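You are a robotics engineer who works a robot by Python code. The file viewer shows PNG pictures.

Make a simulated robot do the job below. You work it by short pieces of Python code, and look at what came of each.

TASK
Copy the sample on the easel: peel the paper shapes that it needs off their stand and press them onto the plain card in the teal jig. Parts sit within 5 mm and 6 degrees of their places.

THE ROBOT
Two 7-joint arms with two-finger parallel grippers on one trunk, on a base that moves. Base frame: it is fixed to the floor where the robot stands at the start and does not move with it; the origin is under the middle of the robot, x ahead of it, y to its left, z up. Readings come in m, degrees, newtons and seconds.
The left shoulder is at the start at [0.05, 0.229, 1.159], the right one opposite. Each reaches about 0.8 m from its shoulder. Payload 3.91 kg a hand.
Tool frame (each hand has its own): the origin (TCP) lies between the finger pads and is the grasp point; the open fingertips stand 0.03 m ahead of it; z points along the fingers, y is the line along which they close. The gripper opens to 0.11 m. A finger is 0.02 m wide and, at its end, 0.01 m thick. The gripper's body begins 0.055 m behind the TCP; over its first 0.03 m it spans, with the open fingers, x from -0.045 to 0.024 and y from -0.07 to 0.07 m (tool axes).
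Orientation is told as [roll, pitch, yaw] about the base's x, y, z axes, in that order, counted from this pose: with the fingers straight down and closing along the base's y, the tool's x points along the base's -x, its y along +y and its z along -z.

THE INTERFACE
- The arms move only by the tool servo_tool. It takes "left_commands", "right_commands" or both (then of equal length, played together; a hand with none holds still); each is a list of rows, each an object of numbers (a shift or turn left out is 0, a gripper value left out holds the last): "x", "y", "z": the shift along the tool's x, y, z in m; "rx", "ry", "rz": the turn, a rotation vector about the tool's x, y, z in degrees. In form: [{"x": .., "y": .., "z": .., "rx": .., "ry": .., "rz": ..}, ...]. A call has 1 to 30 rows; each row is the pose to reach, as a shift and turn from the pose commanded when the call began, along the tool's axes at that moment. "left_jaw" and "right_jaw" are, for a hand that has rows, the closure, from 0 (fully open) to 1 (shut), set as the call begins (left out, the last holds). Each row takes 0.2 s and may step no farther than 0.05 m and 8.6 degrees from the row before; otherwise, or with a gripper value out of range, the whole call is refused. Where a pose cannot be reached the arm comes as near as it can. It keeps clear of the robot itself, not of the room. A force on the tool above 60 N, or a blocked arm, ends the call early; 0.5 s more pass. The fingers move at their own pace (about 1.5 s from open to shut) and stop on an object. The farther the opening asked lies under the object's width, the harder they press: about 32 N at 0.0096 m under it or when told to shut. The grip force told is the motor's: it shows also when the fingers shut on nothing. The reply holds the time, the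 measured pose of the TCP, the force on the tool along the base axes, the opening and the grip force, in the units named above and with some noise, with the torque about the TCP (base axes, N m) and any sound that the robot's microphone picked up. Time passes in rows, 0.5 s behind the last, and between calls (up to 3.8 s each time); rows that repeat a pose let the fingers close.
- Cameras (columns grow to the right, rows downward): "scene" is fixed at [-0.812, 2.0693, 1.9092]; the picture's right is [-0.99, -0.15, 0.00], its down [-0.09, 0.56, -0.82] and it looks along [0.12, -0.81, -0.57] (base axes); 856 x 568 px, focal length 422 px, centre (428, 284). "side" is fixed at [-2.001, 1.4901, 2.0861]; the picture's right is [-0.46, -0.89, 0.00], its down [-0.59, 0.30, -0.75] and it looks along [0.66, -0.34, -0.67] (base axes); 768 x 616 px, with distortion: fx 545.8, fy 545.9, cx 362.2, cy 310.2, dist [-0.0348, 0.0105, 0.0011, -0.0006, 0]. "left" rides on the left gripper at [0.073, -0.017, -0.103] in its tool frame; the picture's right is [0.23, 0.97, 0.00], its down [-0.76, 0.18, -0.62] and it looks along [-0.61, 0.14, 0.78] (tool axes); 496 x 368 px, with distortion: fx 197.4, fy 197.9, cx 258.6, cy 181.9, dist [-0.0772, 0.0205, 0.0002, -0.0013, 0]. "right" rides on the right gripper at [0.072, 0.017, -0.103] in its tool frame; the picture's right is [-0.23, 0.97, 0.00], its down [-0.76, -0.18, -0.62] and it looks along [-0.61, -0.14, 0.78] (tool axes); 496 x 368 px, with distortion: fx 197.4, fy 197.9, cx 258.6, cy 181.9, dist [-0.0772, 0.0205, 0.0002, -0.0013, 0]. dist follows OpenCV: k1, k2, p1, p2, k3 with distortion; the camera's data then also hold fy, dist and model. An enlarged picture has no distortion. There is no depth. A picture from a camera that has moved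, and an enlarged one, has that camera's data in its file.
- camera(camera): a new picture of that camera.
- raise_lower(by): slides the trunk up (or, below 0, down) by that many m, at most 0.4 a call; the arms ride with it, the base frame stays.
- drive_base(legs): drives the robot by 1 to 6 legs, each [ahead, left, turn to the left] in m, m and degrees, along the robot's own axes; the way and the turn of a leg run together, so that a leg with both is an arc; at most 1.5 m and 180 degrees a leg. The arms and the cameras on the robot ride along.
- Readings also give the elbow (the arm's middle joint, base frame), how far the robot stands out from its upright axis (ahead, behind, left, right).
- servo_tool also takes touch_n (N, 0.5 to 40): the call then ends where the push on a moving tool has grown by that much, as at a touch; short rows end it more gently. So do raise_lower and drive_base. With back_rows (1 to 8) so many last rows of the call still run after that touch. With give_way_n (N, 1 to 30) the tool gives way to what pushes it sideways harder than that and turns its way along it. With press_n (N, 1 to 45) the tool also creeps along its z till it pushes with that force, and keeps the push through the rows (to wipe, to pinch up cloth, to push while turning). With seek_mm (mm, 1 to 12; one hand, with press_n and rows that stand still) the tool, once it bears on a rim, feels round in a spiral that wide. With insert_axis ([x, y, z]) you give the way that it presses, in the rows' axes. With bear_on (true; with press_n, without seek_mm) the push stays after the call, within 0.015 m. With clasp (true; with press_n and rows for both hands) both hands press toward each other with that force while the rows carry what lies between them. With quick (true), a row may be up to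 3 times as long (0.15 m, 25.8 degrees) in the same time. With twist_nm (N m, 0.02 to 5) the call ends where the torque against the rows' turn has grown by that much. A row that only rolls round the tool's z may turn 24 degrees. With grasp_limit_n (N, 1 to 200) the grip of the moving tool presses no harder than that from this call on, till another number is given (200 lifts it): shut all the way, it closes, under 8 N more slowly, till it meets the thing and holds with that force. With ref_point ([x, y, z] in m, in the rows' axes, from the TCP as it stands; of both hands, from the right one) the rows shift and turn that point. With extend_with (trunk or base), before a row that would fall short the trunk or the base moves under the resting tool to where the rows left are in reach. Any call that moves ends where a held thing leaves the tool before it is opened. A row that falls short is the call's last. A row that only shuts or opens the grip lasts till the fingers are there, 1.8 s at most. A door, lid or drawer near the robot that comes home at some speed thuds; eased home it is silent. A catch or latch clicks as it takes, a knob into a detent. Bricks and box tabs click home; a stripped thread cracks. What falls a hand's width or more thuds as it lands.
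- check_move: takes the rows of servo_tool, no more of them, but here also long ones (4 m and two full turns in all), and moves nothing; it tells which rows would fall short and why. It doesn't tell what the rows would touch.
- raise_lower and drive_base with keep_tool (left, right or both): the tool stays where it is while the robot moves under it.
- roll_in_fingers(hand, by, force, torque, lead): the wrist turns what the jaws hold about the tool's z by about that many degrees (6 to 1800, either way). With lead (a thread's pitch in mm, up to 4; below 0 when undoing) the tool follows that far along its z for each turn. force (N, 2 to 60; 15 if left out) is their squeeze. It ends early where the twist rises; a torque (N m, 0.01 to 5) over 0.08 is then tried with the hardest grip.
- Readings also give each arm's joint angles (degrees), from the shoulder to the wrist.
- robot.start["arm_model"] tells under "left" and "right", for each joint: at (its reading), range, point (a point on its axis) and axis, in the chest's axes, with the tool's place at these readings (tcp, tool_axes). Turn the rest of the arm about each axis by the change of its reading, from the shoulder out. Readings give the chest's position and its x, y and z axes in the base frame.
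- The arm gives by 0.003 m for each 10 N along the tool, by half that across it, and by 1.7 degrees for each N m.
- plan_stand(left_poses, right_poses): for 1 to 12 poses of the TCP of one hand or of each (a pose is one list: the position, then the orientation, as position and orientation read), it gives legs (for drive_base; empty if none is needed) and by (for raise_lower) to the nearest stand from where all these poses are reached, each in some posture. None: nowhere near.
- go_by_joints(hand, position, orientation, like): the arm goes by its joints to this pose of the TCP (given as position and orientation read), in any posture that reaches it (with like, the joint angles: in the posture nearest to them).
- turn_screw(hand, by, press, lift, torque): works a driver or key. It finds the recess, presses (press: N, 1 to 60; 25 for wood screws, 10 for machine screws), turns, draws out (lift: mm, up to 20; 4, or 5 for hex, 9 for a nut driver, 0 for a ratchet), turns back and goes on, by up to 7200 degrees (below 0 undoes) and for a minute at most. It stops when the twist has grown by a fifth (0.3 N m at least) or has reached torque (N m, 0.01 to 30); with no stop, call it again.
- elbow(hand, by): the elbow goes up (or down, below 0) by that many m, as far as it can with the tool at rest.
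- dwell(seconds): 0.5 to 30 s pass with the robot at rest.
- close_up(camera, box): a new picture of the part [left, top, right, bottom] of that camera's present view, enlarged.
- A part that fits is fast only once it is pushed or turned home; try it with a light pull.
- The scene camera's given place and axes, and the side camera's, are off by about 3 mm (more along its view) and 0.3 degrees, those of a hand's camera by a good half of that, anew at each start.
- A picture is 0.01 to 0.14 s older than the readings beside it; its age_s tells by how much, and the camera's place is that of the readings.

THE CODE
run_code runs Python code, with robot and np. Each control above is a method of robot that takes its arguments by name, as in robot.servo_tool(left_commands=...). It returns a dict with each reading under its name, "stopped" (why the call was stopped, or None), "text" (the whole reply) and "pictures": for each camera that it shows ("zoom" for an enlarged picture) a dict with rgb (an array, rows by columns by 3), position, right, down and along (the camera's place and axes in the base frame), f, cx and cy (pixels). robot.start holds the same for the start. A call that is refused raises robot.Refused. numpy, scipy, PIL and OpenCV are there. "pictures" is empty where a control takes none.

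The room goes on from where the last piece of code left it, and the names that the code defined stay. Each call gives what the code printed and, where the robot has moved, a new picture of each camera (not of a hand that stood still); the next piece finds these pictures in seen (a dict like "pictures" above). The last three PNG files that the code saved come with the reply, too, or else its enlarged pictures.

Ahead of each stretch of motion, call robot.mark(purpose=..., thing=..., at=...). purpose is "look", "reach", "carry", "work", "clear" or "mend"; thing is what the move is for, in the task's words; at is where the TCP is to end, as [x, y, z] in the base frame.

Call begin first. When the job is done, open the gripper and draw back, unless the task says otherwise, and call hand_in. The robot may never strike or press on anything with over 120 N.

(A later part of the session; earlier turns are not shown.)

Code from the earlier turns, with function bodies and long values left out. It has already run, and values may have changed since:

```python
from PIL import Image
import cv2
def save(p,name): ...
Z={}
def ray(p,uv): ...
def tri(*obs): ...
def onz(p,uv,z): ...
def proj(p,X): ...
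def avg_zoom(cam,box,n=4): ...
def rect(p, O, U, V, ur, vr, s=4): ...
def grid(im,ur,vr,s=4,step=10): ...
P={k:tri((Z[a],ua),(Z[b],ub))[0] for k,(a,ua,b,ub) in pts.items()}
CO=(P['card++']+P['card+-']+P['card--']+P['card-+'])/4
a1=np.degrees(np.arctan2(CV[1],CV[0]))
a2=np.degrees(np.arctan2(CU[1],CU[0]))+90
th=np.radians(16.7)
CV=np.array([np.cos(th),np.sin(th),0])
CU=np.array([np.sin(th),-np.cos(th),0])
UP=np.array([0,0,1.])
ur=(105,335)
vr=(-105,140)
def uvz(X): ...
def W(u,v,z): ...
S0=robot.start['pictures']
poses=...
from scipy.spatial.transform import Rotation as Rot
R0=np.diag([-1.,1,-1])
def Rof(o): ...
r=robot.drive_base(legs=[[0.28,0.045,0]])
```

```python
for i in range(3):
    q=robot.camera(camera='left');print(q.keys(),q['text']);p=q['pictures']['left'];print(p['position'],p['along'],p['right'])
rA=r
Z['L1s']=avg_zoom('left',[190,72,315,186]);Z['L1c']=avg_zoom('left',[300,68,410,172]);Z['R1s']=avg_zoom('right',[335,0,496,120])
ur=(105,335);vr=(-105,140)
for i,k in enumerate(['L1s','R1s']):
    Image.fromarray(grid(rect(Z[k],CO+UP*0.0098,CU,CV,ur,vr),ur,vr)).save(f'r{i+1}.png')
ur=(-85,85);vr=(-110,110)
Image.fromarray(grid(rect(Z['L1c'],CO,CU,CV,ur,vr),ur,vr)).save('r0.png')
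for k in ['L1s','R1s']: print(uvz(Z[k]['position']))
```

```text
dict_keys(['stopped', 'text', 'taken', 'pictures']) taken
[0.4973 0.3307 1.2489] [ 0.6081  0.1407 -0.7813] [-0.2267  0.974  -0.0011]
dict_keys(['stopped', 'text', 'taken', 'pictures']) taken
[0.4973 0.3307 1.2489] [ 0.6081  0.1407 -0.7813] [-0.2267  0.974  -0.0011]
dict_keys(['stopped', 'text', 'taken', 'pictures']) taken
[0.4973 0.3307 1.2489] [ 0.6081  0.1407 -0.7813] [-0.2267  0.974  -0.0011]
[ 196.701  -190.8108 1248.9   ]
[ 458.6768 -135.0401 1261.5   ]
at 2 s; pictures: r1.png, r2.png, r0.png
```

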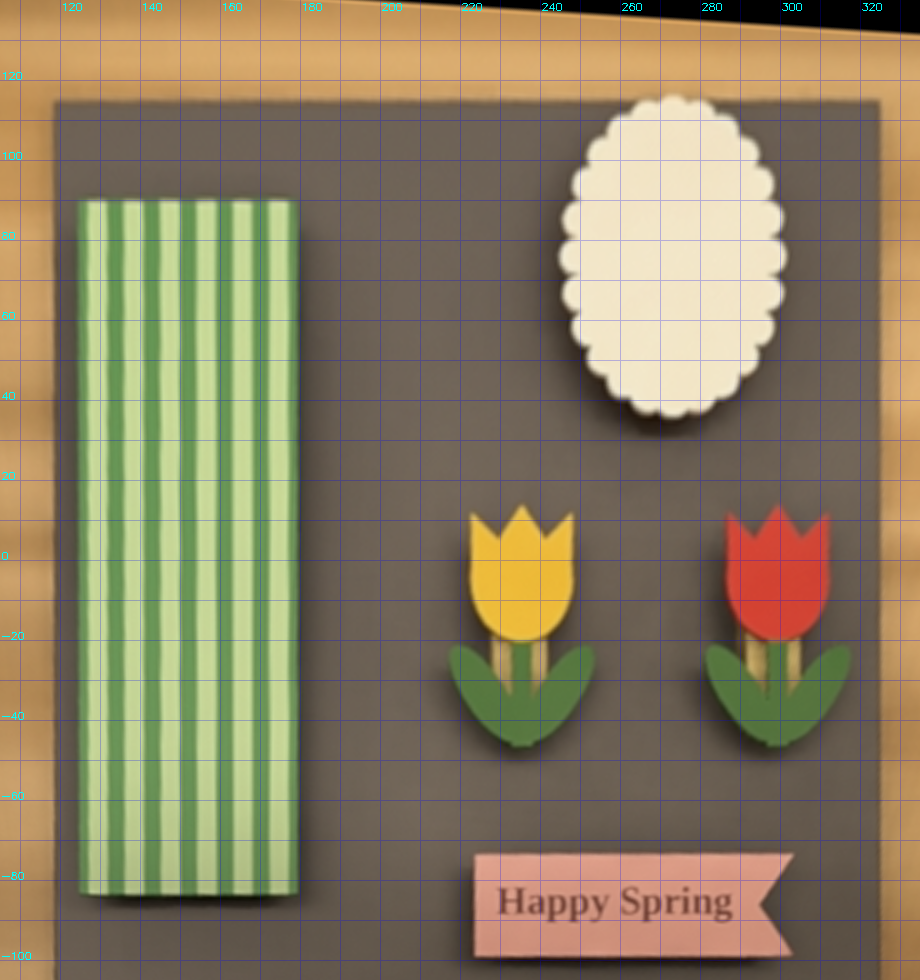

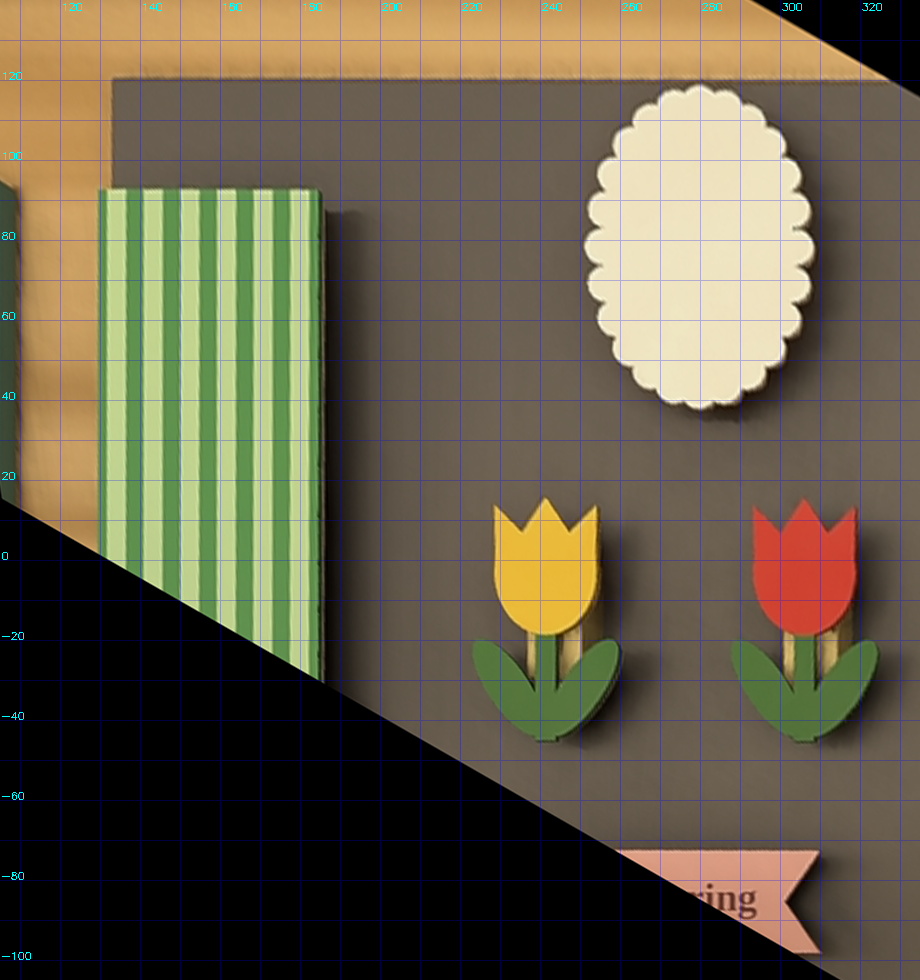

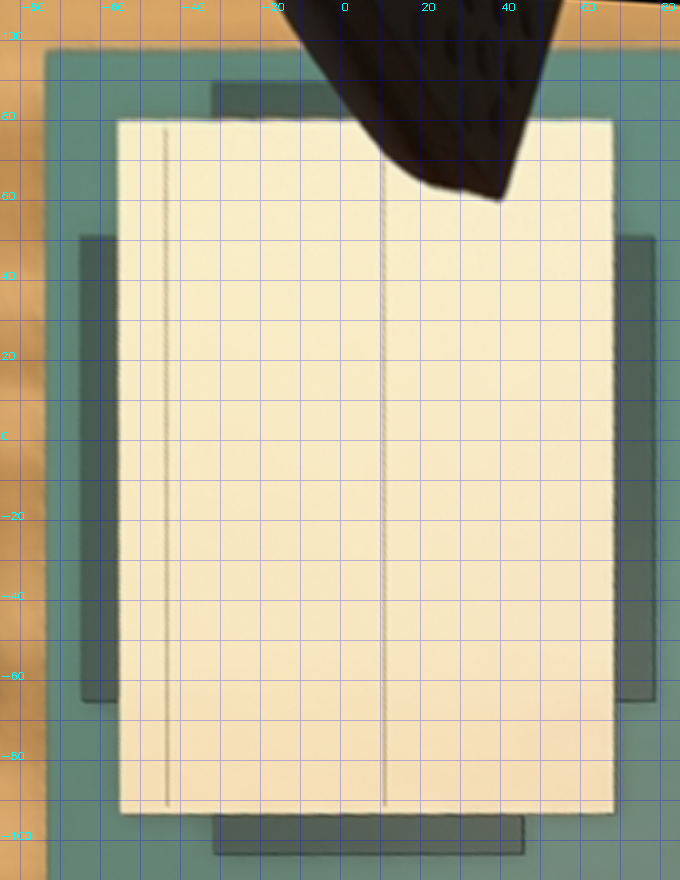

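```python
last=rA
def pose(r=None):
    r=r or last
    return np.array(r['left_position'],float),Rof(r['left_orientation'])
def mkrows(pts_R,p0=None,Rc=None):
    if p0 is None: p0,Rc=pose()
    rows=[]
    for X,Rm in pts_R:
        d=Rc.T@(X-p0);rv=Rot.from_matrix(Rc.T@Rm).as_rotvec(degrees=True)
        rows.append(dict(x=float(d[0]),y=float(d[1]),z=float(d[2]),rx=float(rv[0]),ry=float(rv[1]),rz=float(rv[2])))
    return rows
def bez(ctrl,t):
    c=[np.array(x,float) for x in ctrl]
    while len(c)>1: c=[a*(1-t)+b*t for a,b in zip(c[:-1],c[1:])]
    return c[0]
def path(ctrl,Rt,n,p0=None,Rc=None):
    if p0 is None: p0,Rc=pose()
    ts=np.linspace(0,1,400);B=np.array([bez([p0]+list(ctrl),t) for t in ts])
    s=np.r_[0,np.cumsum(np.linalg.norm(np.diff(B,axis=0),axis=1))];s/=s[-1]
    rv=Rot.from_matrix(Rc.T@Rt).as_rotvec();out=[]
    for i in range(1,n+1):
        e=i/n;e=0.5-0.5*np.cos(np.pi*e)
        out.append((np.array([np.interp(e,s,B[:,k]) for k in range(3)]),Rc@Rot.from_rotvec(rv*e).as_matrix()))
    return out
def show(r):
    print('t',r['t'],'uvz',uvz(r['left_position']).round(1),'ori',r['left_orientation'],'F',r['left_contact_force'],'T',r['left_ft_torque'],'open',r['left_opening'],'grip',r['left_grasp_force'],'stop',r['stopped'])
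def servo(rows,**kw):
    global last
    last=robot.servo_tool(left_commands=rows,**kw);show(last);return last
jaw=lambda mm: 1-mm/110
RT=Rof([0,0,16.7])
tgt=W(151.1,8.2,905)
rows=mkrows(path([W(151,8,1010),tgt],RT,12))
print(robot.check_move(left_commands=rows)['text'])
print(robot.check_move(left_commands=mkrows([(W(*x),RT) for x in [(151,8,868),(-20,-5,863),(275,82,868),(-20,35,866),(302,3,868),(-20,50,870),(265,-83,868),(-8,-50,866),(-20,70,863)]]))['text'])
```

```text
every row is in reach
every row is in reach
at 2 s; pictures: scene, side
```

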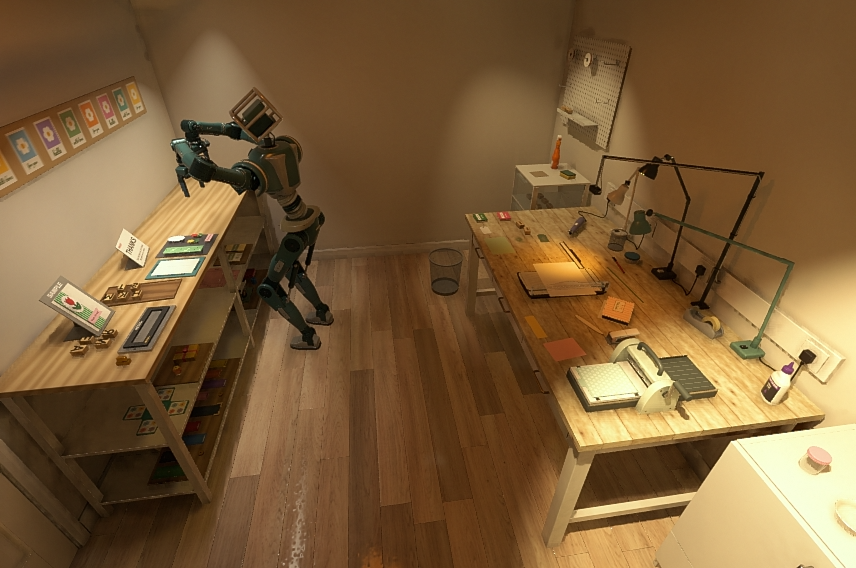

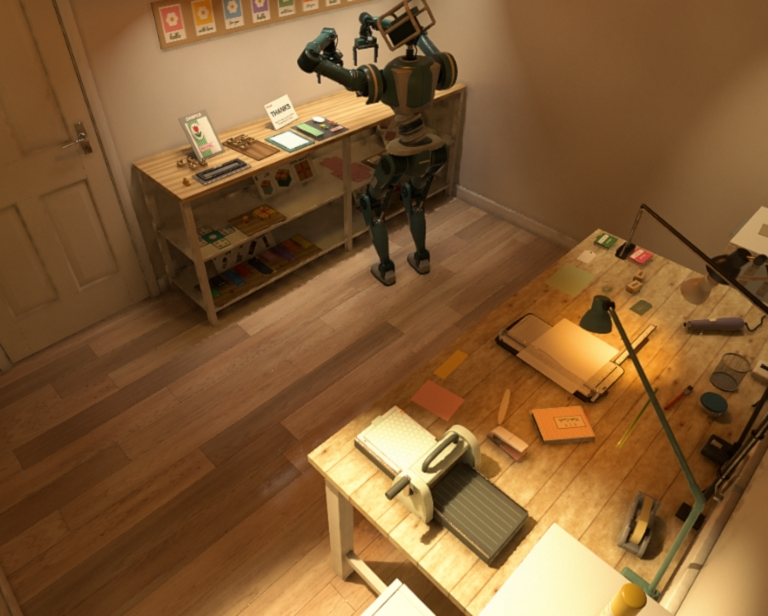

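```python
robot.mark(purpose='reach',thing='green striped strip on the stand',at=[float(x) for x in tgt])
rB=servo(rows,left_jaw=jaw(74));print(rB['text'])
Z['s2']=avg_zoom('scene',[150,215,225,275],4);Z['d2']=avg_zoom('side',[280,100,350,155],4)
Z['L2']=avg_zoom('left',[60,0,496,260],3)
def fingers(r,op=None):
    p,Rm=pose(r);op=op or r['left_opening'];out=[]
    for s in (1,-1):
        c=[[x,s*(op/2+y),z] for z in (0.03,0.0) for x,y in [(-.01,0),(.01,0),(.01,.01),(-.01,.01)]]
        out.append(p+np.array(c)@Rm.T)
    return out
def drawf(p,r,name,op=None):
    im=p['rgb'].copy()
    for F in fingers(r,op):
        q=(proj(p,F)*16).round().astype(int)
        for a,b in [(0,1),(1,2),(2,3),(3,0),(0,4),(1,5),(2,6),(3,7)]:
            cv2.line(im,tuple(map(int,q[a])),tuple(map(int,q[b])),(0,255,255),1,cv2.LINE_AA,4)
    Image.fromarray(im).save(name)
for k in ['s2','d2','L2']: drawf(Z[k],rB,k+'.png')
```

```text
t 5.1 uvz [151.4  10.1 905.8] ori [-0.1, 0.1, 16.8] F [0.1, 0.5, -0.4] T [-0.05, -0.03, 0.02] open 0.0741 grip 0.1 stop None
t: 5.1
left_position: [0.6767, 0.4318, 0.9058]
left_orientation: [-0.1, 0.1, 16.8]
left_contact_force: [0.1, 0.5, -0.4]
left_ft_torque: [-0.05, -0.03, 0.02]
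left_opening: 0.0741
left_grasp_force: 0.1
left_joint angles: [-42.6, 118.0, 16.9, 109.8, -78.1, 56.7, -132.6]
left_elbow: [0.4499, 0.5446, 1.259]
right_position: [0.699, 0.078, 1.1577]
right_orientation: [0.1, 0.0, 0.0]
right_contact_force: [0.6, 0.1, -0.1]
right_ft_torque: [-0.02, 0.02, 0.02]
right_opening: 0.11
right_grasp_force: 0.1
right_joint angles: [106.9, 6.1, -76.4, 81.6, -74.9, 107.1, -100.2]
right_elbow: [0.6303, -0.1984, 1.2549]
left joints allow a turn about the tool's z of: [40.0, -320.0]
trunk travel left (down, up): [-0.379, 0.124]
robot x, y, heading: [0.2828, 0.0439, 0.3]
stands out: [0.46, 0.295, 0.572, 0.305]
chest position: [0.2845, 0.0434, 1.1597]
chest axes: [[1.0, 0.0, 0.0], [0.0, 1.0, 0.0001], [0.0, -0.0001, 1.0]]
at 5 s; pictures: scene, left, side, s2.png, d2.png, L2.png
```

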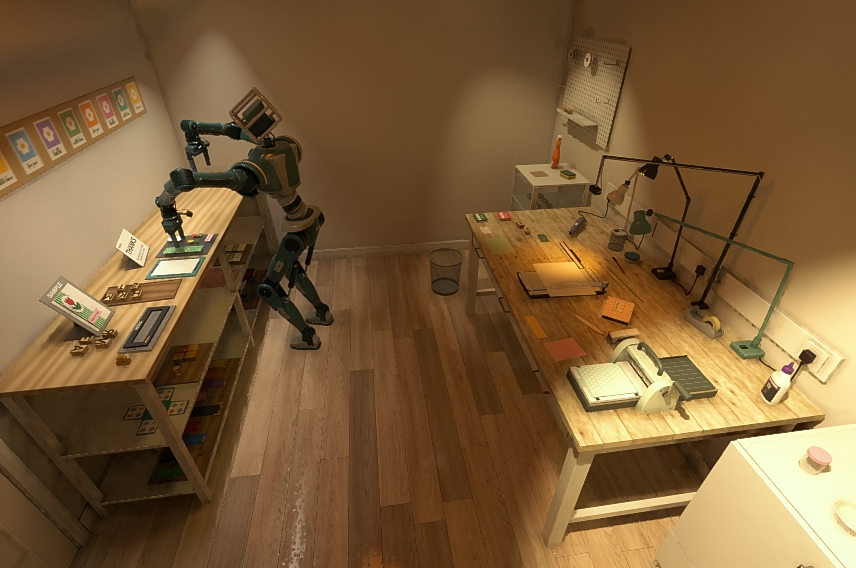

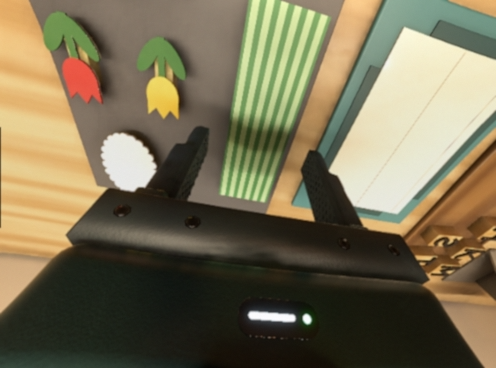

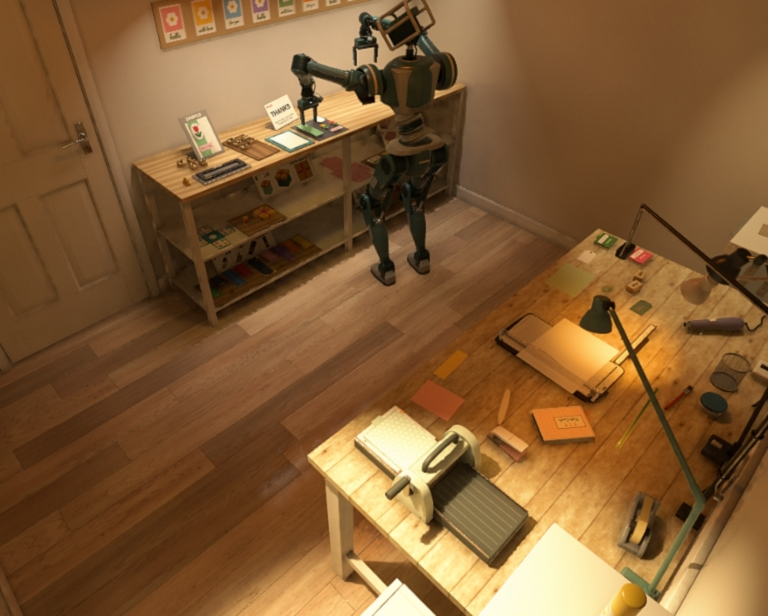

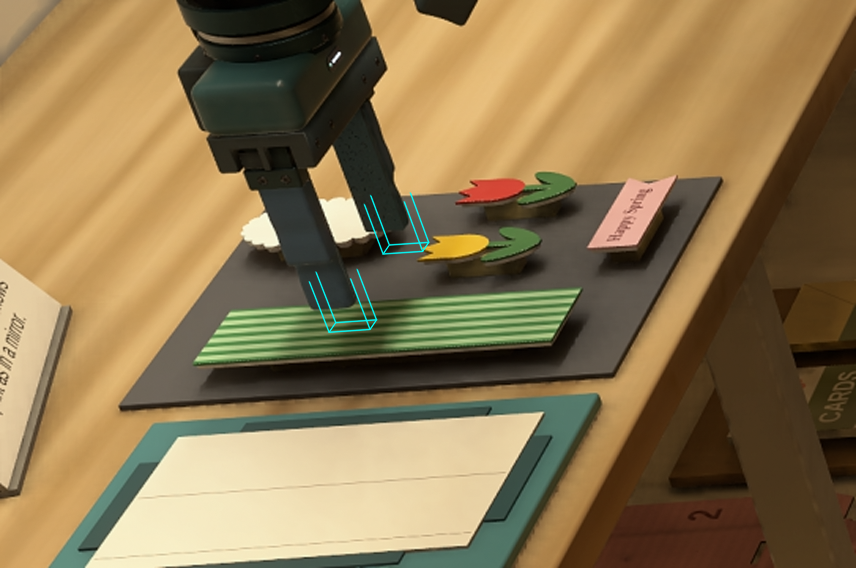

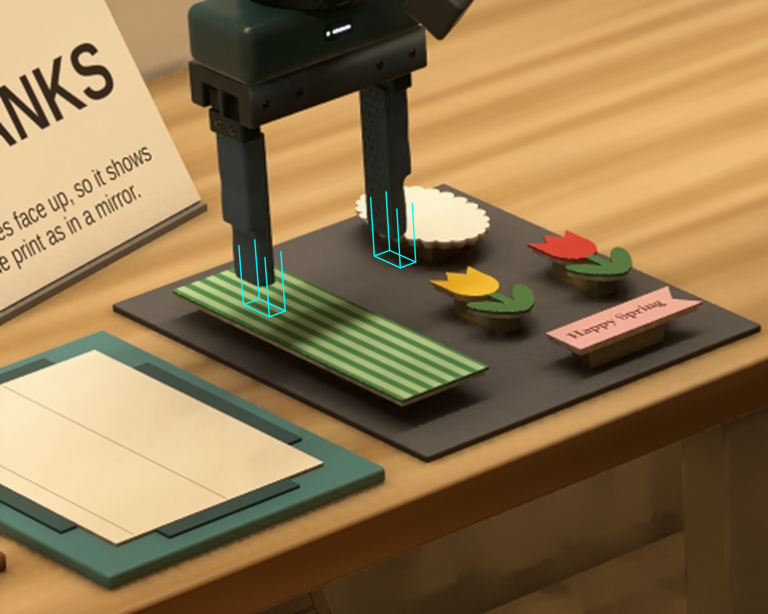

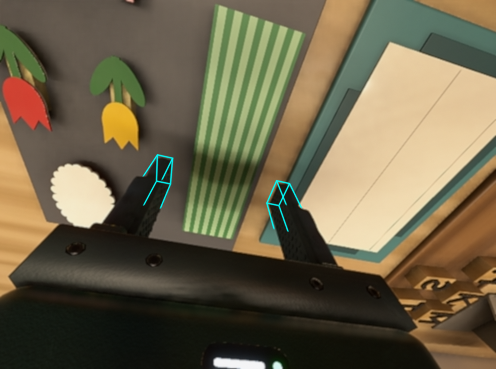

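```python
def mosaic(cam,boxes,n=2): return [avg_zoom(cam,b,n) for b in boxes]
def rectm(ps,O,U,V,ur,vr,s=4):
    out=None
    for p in ps:
        im=rect(p,O,U,V,ur,vr,s)
        q=dict(p);m=np.zeros_like(p['rgb']);m[3:-3,3:-3]=255;q['rgb']=m
        m=rect(q,O,U,V,ur,vr,s)[...,0]>250
        if out is None: out=im
        else: out[m]=im[m]
    return out
BOX=[[x,y,x+132,y+98] for x in (0,121,243,364) for y in (0,80,160)]
M2=mosaic('left',BOX)
print(uvz(M2[0]['position']))
ur=(105,335);vr=(-105,140)
Image.fromarray(grid(rectm(M2,W(0,0,842.3),CU,CV,ur,vr),ur,vr)).save('r1.png')
ur=(-85,85);vr=(-110,110)
Image.fromarray(np.hstack([grid(rectm(m,W(0,0,832.5),CU,CV,ur,vr),ur,vr) for m in (M2,[Z['L1c']])])).save('r0.png')
ur=(105,335);vr=(-105,140)
Image.fromarray(grid(rect(Z['L1s'],W(0,0,842.3),CU,CV,ur,vr),ur,vr)).save('r2.png')
```

```text
[ 167.0101  -61.8391 1009.6   ]
at 5 s; pictures: r1.png, r0.png, r2.png
```

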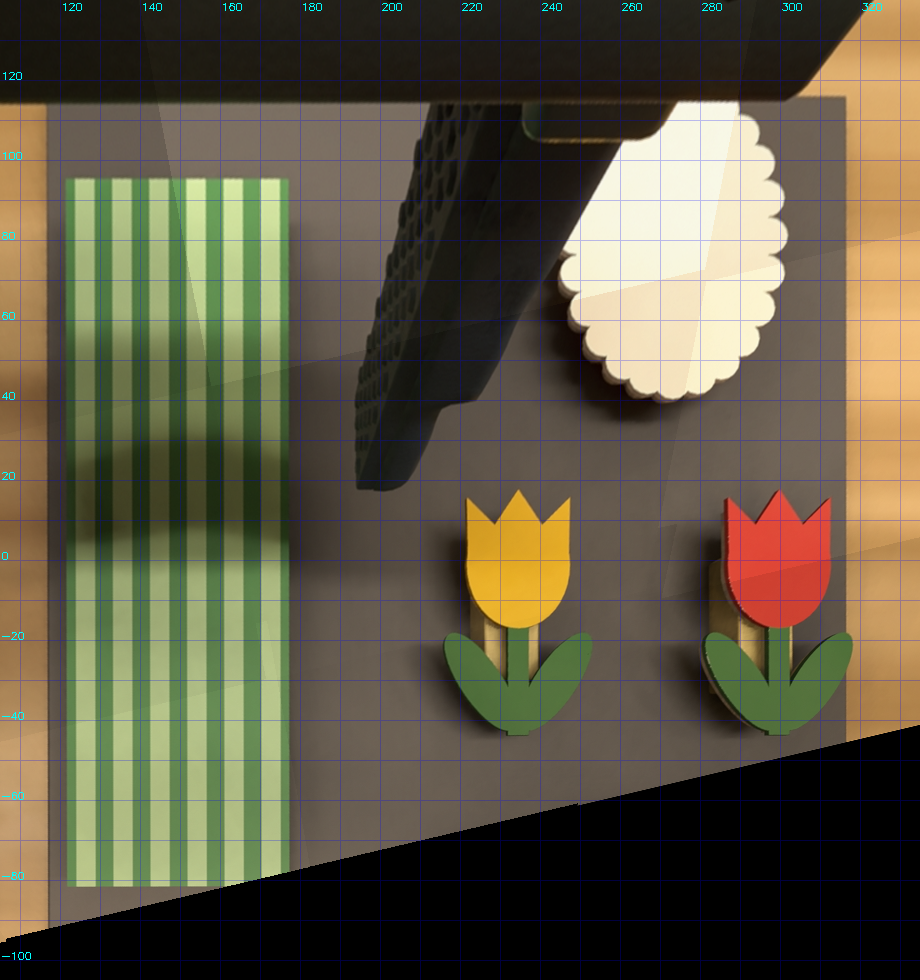

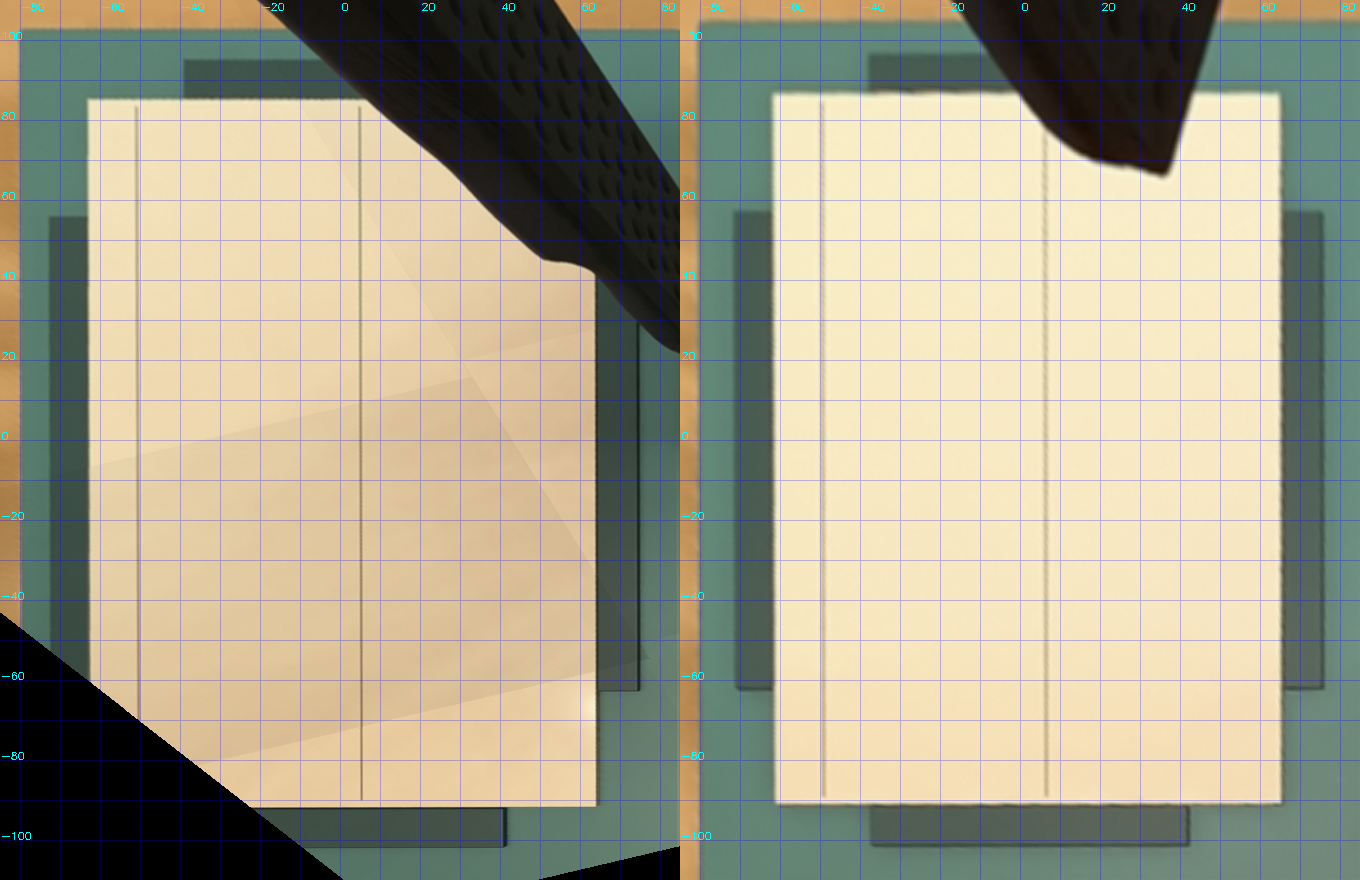

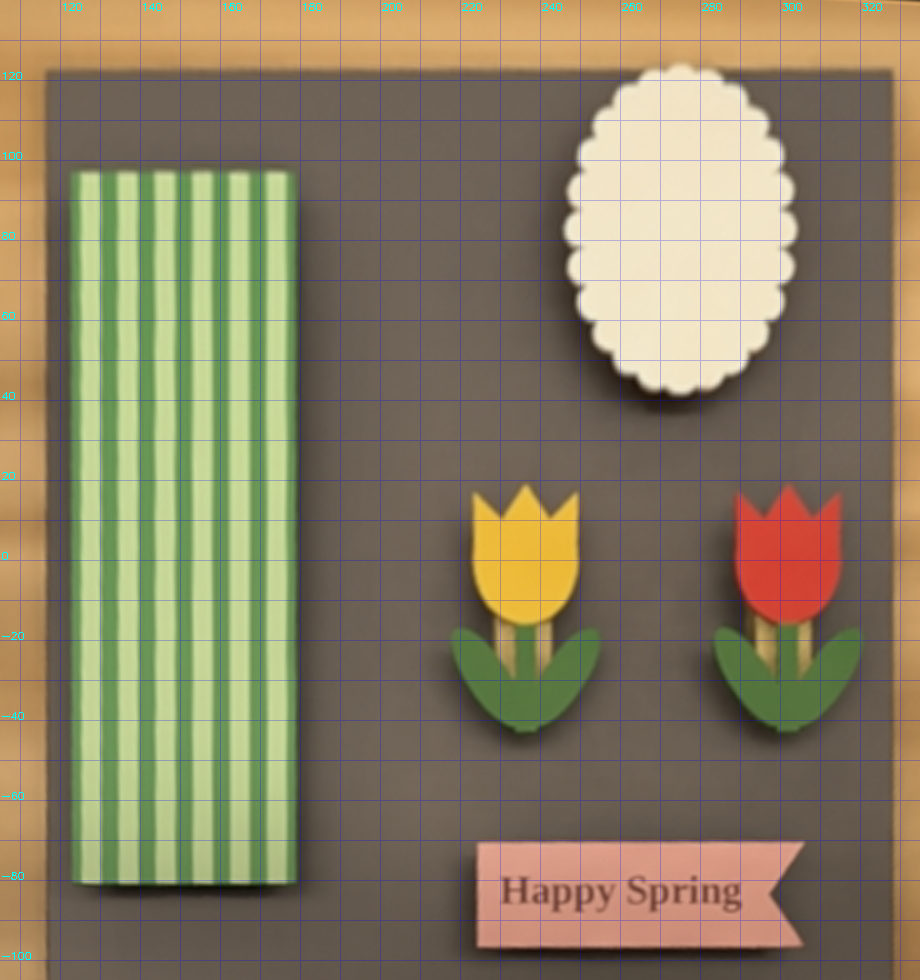

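```python
Z['s2z']=avg_zoom('scene',[168,232,194,250],6);Z['d2z']=avg_zoom('side',[298,115,322,130],6)
for k in ['s2z','d2z']:
    p=dict(Z[k]);p['rgb']=(255*(p['rgb']/255.)**0.6).astype(np.uint8);drawf(p,rB,k+'.png')
    for F in fingers(rB): print(k,proj(p,F[:4]).round(1).tolist())
ims=[]
for b in ([175,115,225,152],[290,138,340,175]):
    p=avg_zoom('left',b,4);p['rgb']=(255*(p['rgb']/255.)**0.5).astype(np.uint8);drawf(p,rB,'/tmp/t.png');ims.append(np.array(Image.open('/tmp/t.png')))
Image.fromarray(np.hstack(ims)).save('lf.png')
```

```text
s2z [[375.3, 412.5], [444.2, 407.8], [433.3, 423.9], [364.2, 428.7]]
s2z [[455.4, 296.4], [522.2, 292.0], [532.4, 276.8], [465.9, 281.2]]
d2z [[289.1, 368.3], [323.8, 384.4], [302.7, 392.3], [267.9, 376.1]]
d2z [[443.3, 310.9], [478.1, 326.6], [498.7, 318.9], [463.8, 303.2]]
at 5 s; pictures: d2z.png, t.png, lf.png
```

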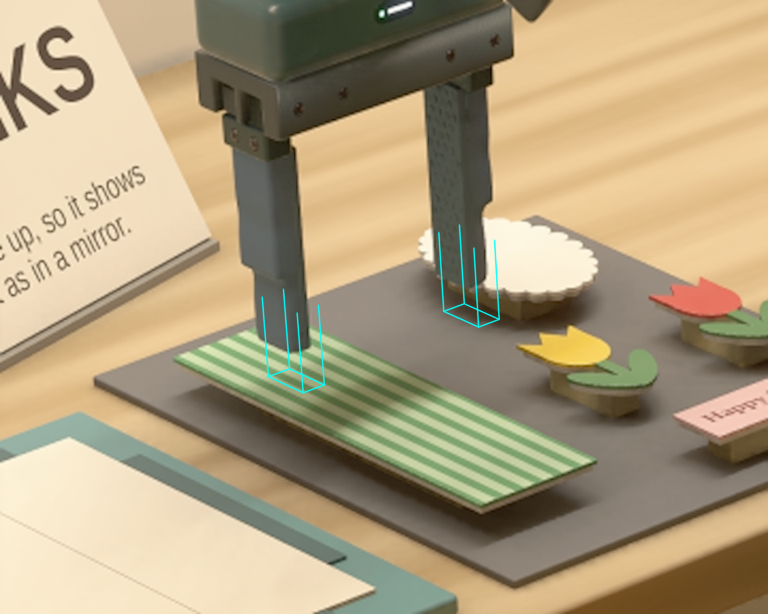

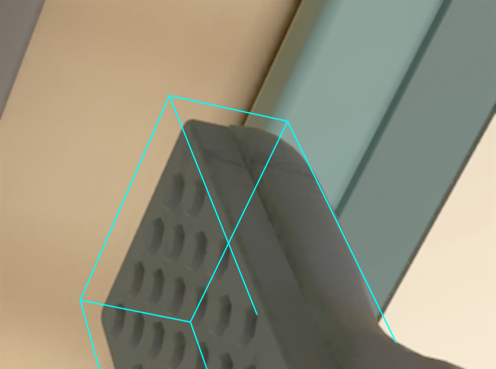

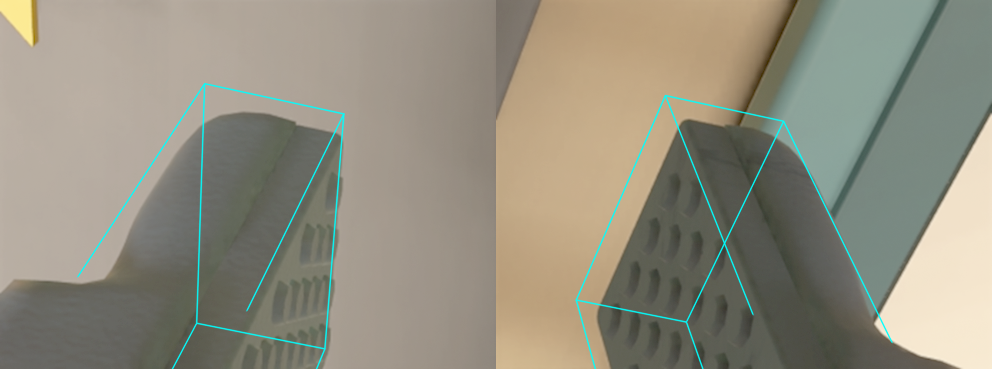

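```python
def camR(p): return np.array([p['right'],p['down'],p['along']]).T
for p,r_ in [(S0['left'],robot.start),(Z['L1c'],rA),(M2[0],rB)]:
    p0,Rm=pose(r_);print(Rm.T@(p['position']-p0),(Rm.T@camR(p)).T.ravel())
CAMt=np.array([0.073,-0.017,-0.103])
al=np.array([-0.6077,0.1420,0.7814]);al/=np.linalg.norm(al);ri=np.array([al[1],-al[0],0]);ri/=np.linalg.norm(ri);dn=np.cross(al,ri);print(ri,dn)
def intool(p):
    q=dict(p);q.update(position=CAMt,right=ri,down=dn,along=al);return q
def gam(im,g=0.5): return (255*(im/255.)**g).astype(np.uint8)
TU=np.array([0,-1.,0]);TV=np.array([-1.,0,0])
ur=(-70,70);vr=(-15,20)
ims=[grid(gam(rectm([intool(p) for p in m],np.array([0,0,.03]),TU,TV,ur,vr,10)),ur,vr,10,5) for m in ([Z['i']],[Z['L1c']],M2)]
Image.fromarray(np.vstack(ims)).save('r0.png')
p=dict(Z['s2z']);p['rgb']=gam(p['rgb'],.6);drawf(p,rB,'s2z.png')
```

```text
[ 0.0728 -0.0158 -0.1026] [ 0.2308  0.973   0.0021 -0.7603  0.1817 -0.6238 -0.6073  0.1424  0.7816]
[ 0.0707 -0.0166 -0.1031] [ 0.2284  0.9736  0.0028 -0.7605  0.1803 -0.6239 -0.6079  0.1404  0.7815]
[ 0.0721 -0.0156 -0.1036] [ 0.2281  0.9737  0.0004 -0.7615  0.1787 -0.623  -0.6067  0.1419  0.7821]
[0.2275 0.9738 0.    ] [-0.7609  0.1778 -0.6241]
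at 5 s; pictures: r0.png, s2z.png
```

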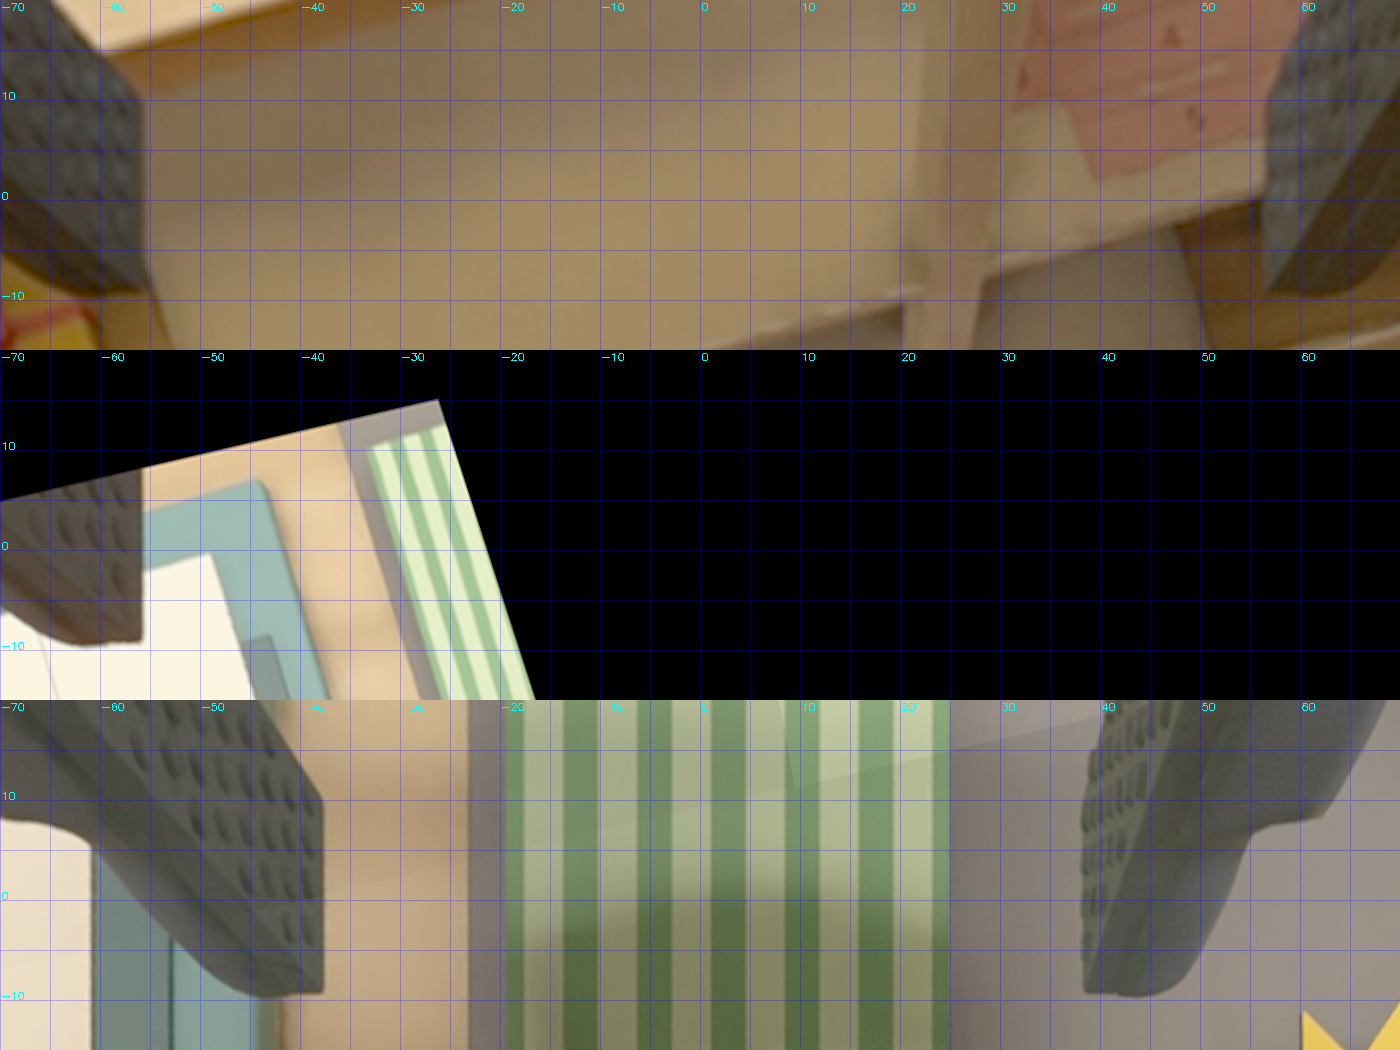

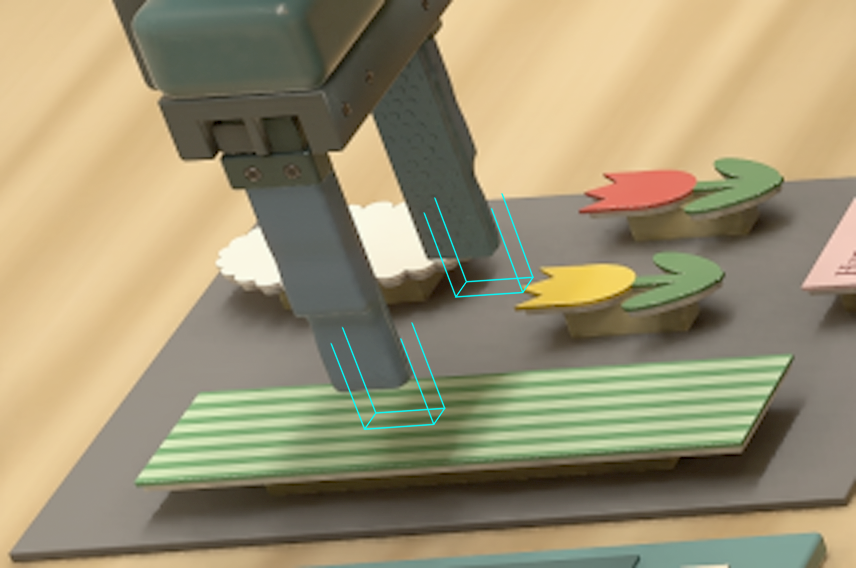

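```python
p0,Rm=pose(rB);tip=p0+Rm[:,2]*0.03
a=proj(Z['s2z'],tip)[0]+[-31,-36];b=proj(Z['d2z'],tip)[0]+[-12,-37]
X,e=tri((Z['s2z'],a),(Z['d2z'],b));print(uvz(X),e,uvz(tip))
C=[]
for a,b in [((135,484),(174,358)),((198,394),(272,322)),((794,355),(597,460)),((742,445),(483,507))]:
    Y,e=tri((Z['s2z'],a),(Z['d2z'],b));print(uvz(Y),e);C.append(Y)
print(uvz((C[0]+C[2])/2)-uvz(X))
Z['ez']=avg_zoom('scene',[186,246,202,256],8);save(Z['ez'],'ez.png');print(Z['ez']['f'],proj(Z['ez'],[C[3],C[3]-UP*0.004]))
```

```text
[150.9104  14.6865 888.9074] [0.4, 0.4] [151.4701  10.0224 875.8001]
[122.2284  99.9404 852.6286] [0.1, 0.1]
[165.6588  94.2967 857.5354] [1.7, 1.7]
[177.6825 -78.2404 852.7534] [0.3, 0.3]
[123.4765 -77.4001 851.0419] [0.2, 0.2]
[ -0.955   -3.8365 -36.2164]
6747.7 [[534.2753 285.213 ]
 [538.1894 296.3304]]
at 5 s; pictures: ez.png
```

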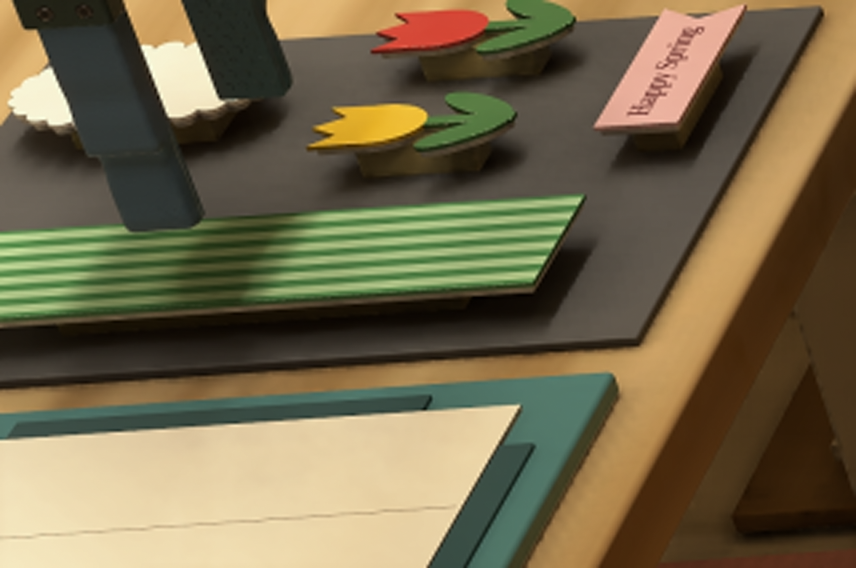

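```python
g=W(150.1,6.5,866.0)
robot.mark(purpose='reach',thing='green striped strip on the stand',at=[float(x) for x in g])
rC=servo(mkrows(path([g],RT,5)))
def look(n=3):
    p0,Rm=pose();tip=p0+Rm[:,2]*.03;out={}
    for cam in ('scene','side'):
        c=proj(S0[cam],tip+np.array([0.004,0.002,0.013]))[0]
        out[cam]=avg_zoom(cam,[int(c[0]-26),int(c[1]-18),int(c[0]+26),int(c[1]+16)],n);save(out[cam],cam+'_z.png')
    out['left']=mosaic('left',BOX,1)
    return out
def toolview(M,z,ur=(-50,50),vr=(-40,50),s=10,name='tool.png',step=5):
    Image.fromarray(grid(gam(rectm([intool(p) for p in M],np.array([0,0,z]),TU,TV,ur,vr,s),.7),ur,vr,s,step)).save(name)
L=look();toolview(L['left'],.03)
```

```text
t 6.6 uvz [150.7   7.2 865.1] ori [-0.1, 0.1, 16.8] F [0.2, -0.4, -0.7] T [0.0, -0.01, 0.01] open 0.0741 grip 0.0 stop None
at 7 s; pictures: scene, left, side, scene_z.png, side_z.png, tool.png
```

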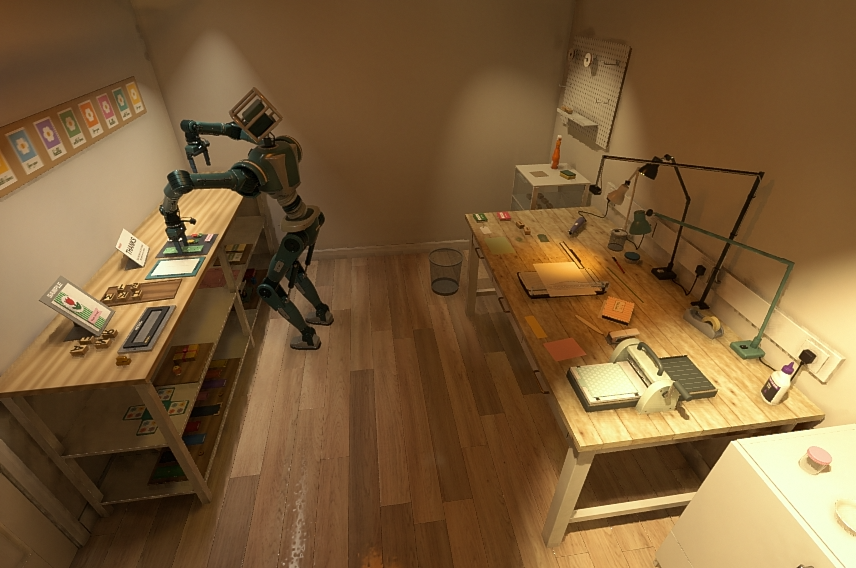

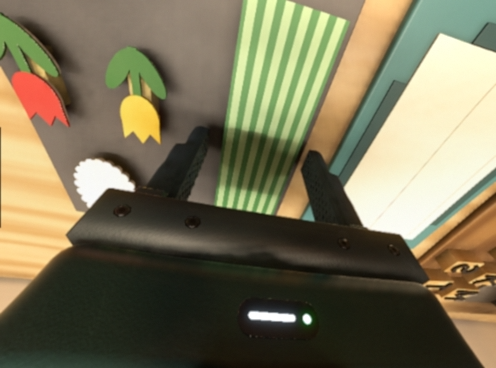

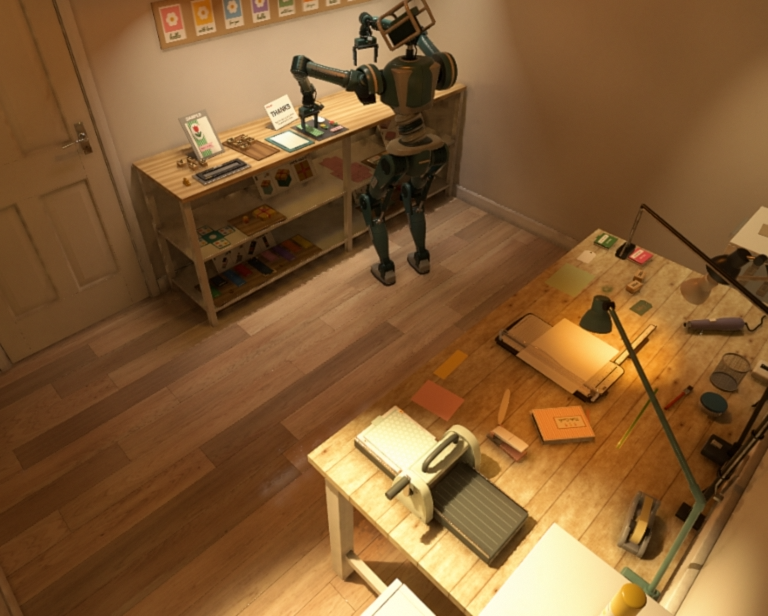

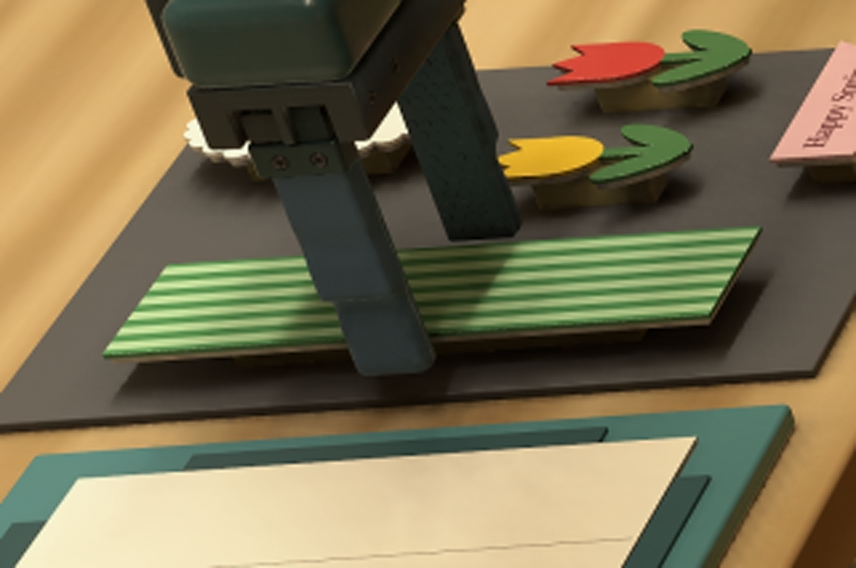

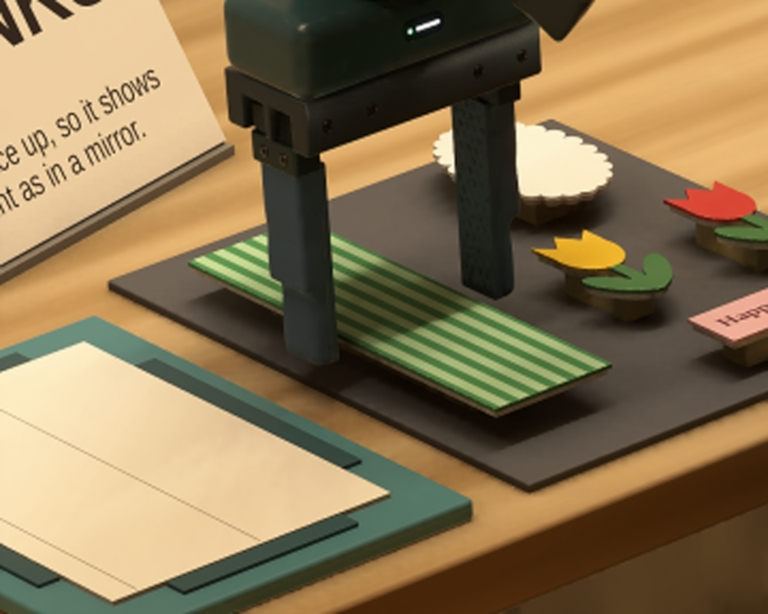

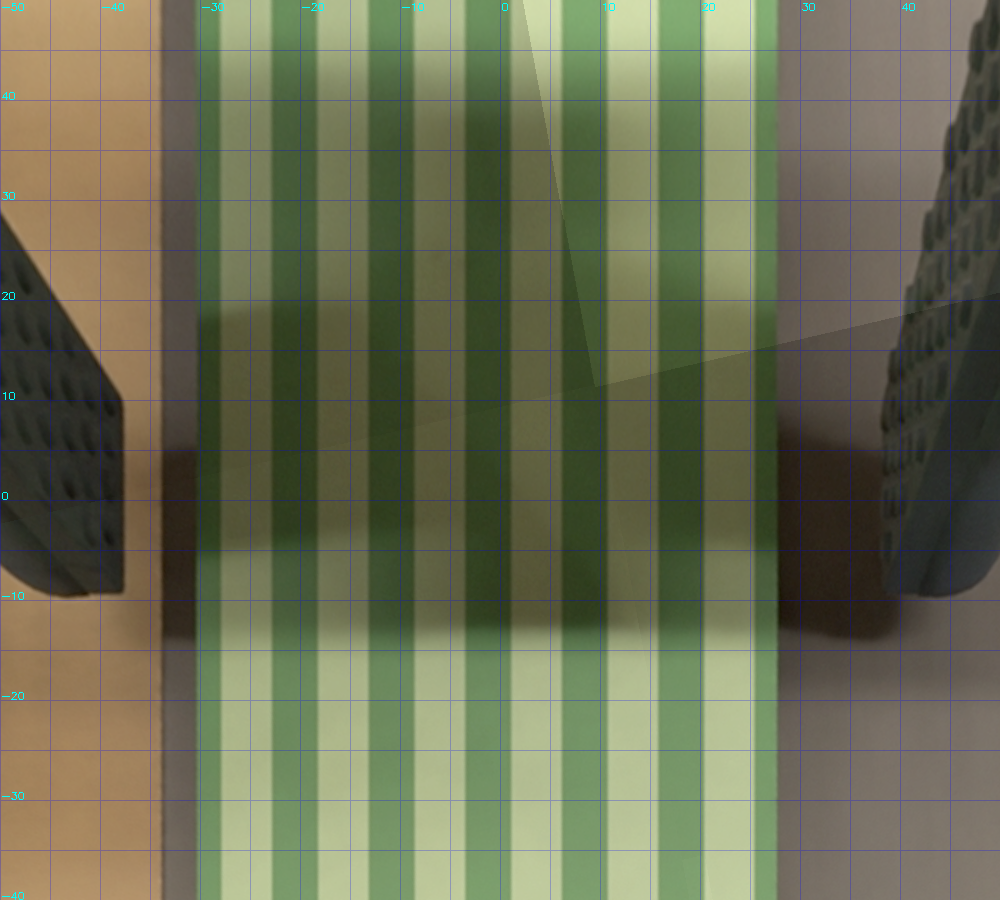

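```python
rD=servo([dict(y=0.001)]*7,left_jaw=1.0,grasp_limit_n=12)
print(rD['text'])
L=look();toolview(L['left'],.03)
```

```text
t 9.7 uvz [149.2   5.7 866.3] ori [-0.1, 0.0, 16.8] F [-1.6, 0.2, -0.4] T [-0.01, 0.01, -0.03] open 0.055 grip 9.2 stop None
t: 9.7
left_position: [0.6719, 0.4327, 0.8663]
left_orientation: [-0.1, 0.0, 16.8]
left_contact_force: [-1.6, 0.2, -0.4]
left_mean force: [0.21, 0.24, -0.08]
left_ft_torque: [-0.01, 0.01, -0.03]
left_opening: 0.055
left_grasp_force: 9.2
left_joint angles: [-49.9, 119.3, 16.9, 108.7, -81.2, 50.2, -130.7]
left_elbow: [0.4636, 0.5389, 1.2435]
right_position: [0.699, 0.0781, 1.1577]
right_orientation: [0.1, 0.0, 0.0]
right_contact_force: [-0.2, 0.3, -0.9]
right_mean force: [0.08, -0.01, -0.2]
right_ft_torque: [0.0, -0.02, -0.02]
right_opening: 0.11
right_grasp_force: 0.0
right_joint angles: [106.9, 6.1, -76.4, 81.6, -74.9, 107.1, -100.2]
right_elbow: [0.6303, -0.1984, 1.2549]
left joints allow a turn about the tool's z of: [40.0, -320.0]
trunk travel left (down, up): [-0.379, 0.124]
robot x, y, heading: [0.2841, 0.0478, 0.1]
stands out: [0.46, 0.295, 0.569, 0.305]
chest position: [0.2844, 0.0435, 1.1597]
chest axes: [[1.0, 0.0, 0.0], [0.0, 1.0, 0.0], [0.0, 0.0, 1.0]]
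at 10 s; pictures: scene, left, side, scene_z.png, side_z.png, tool.png
```

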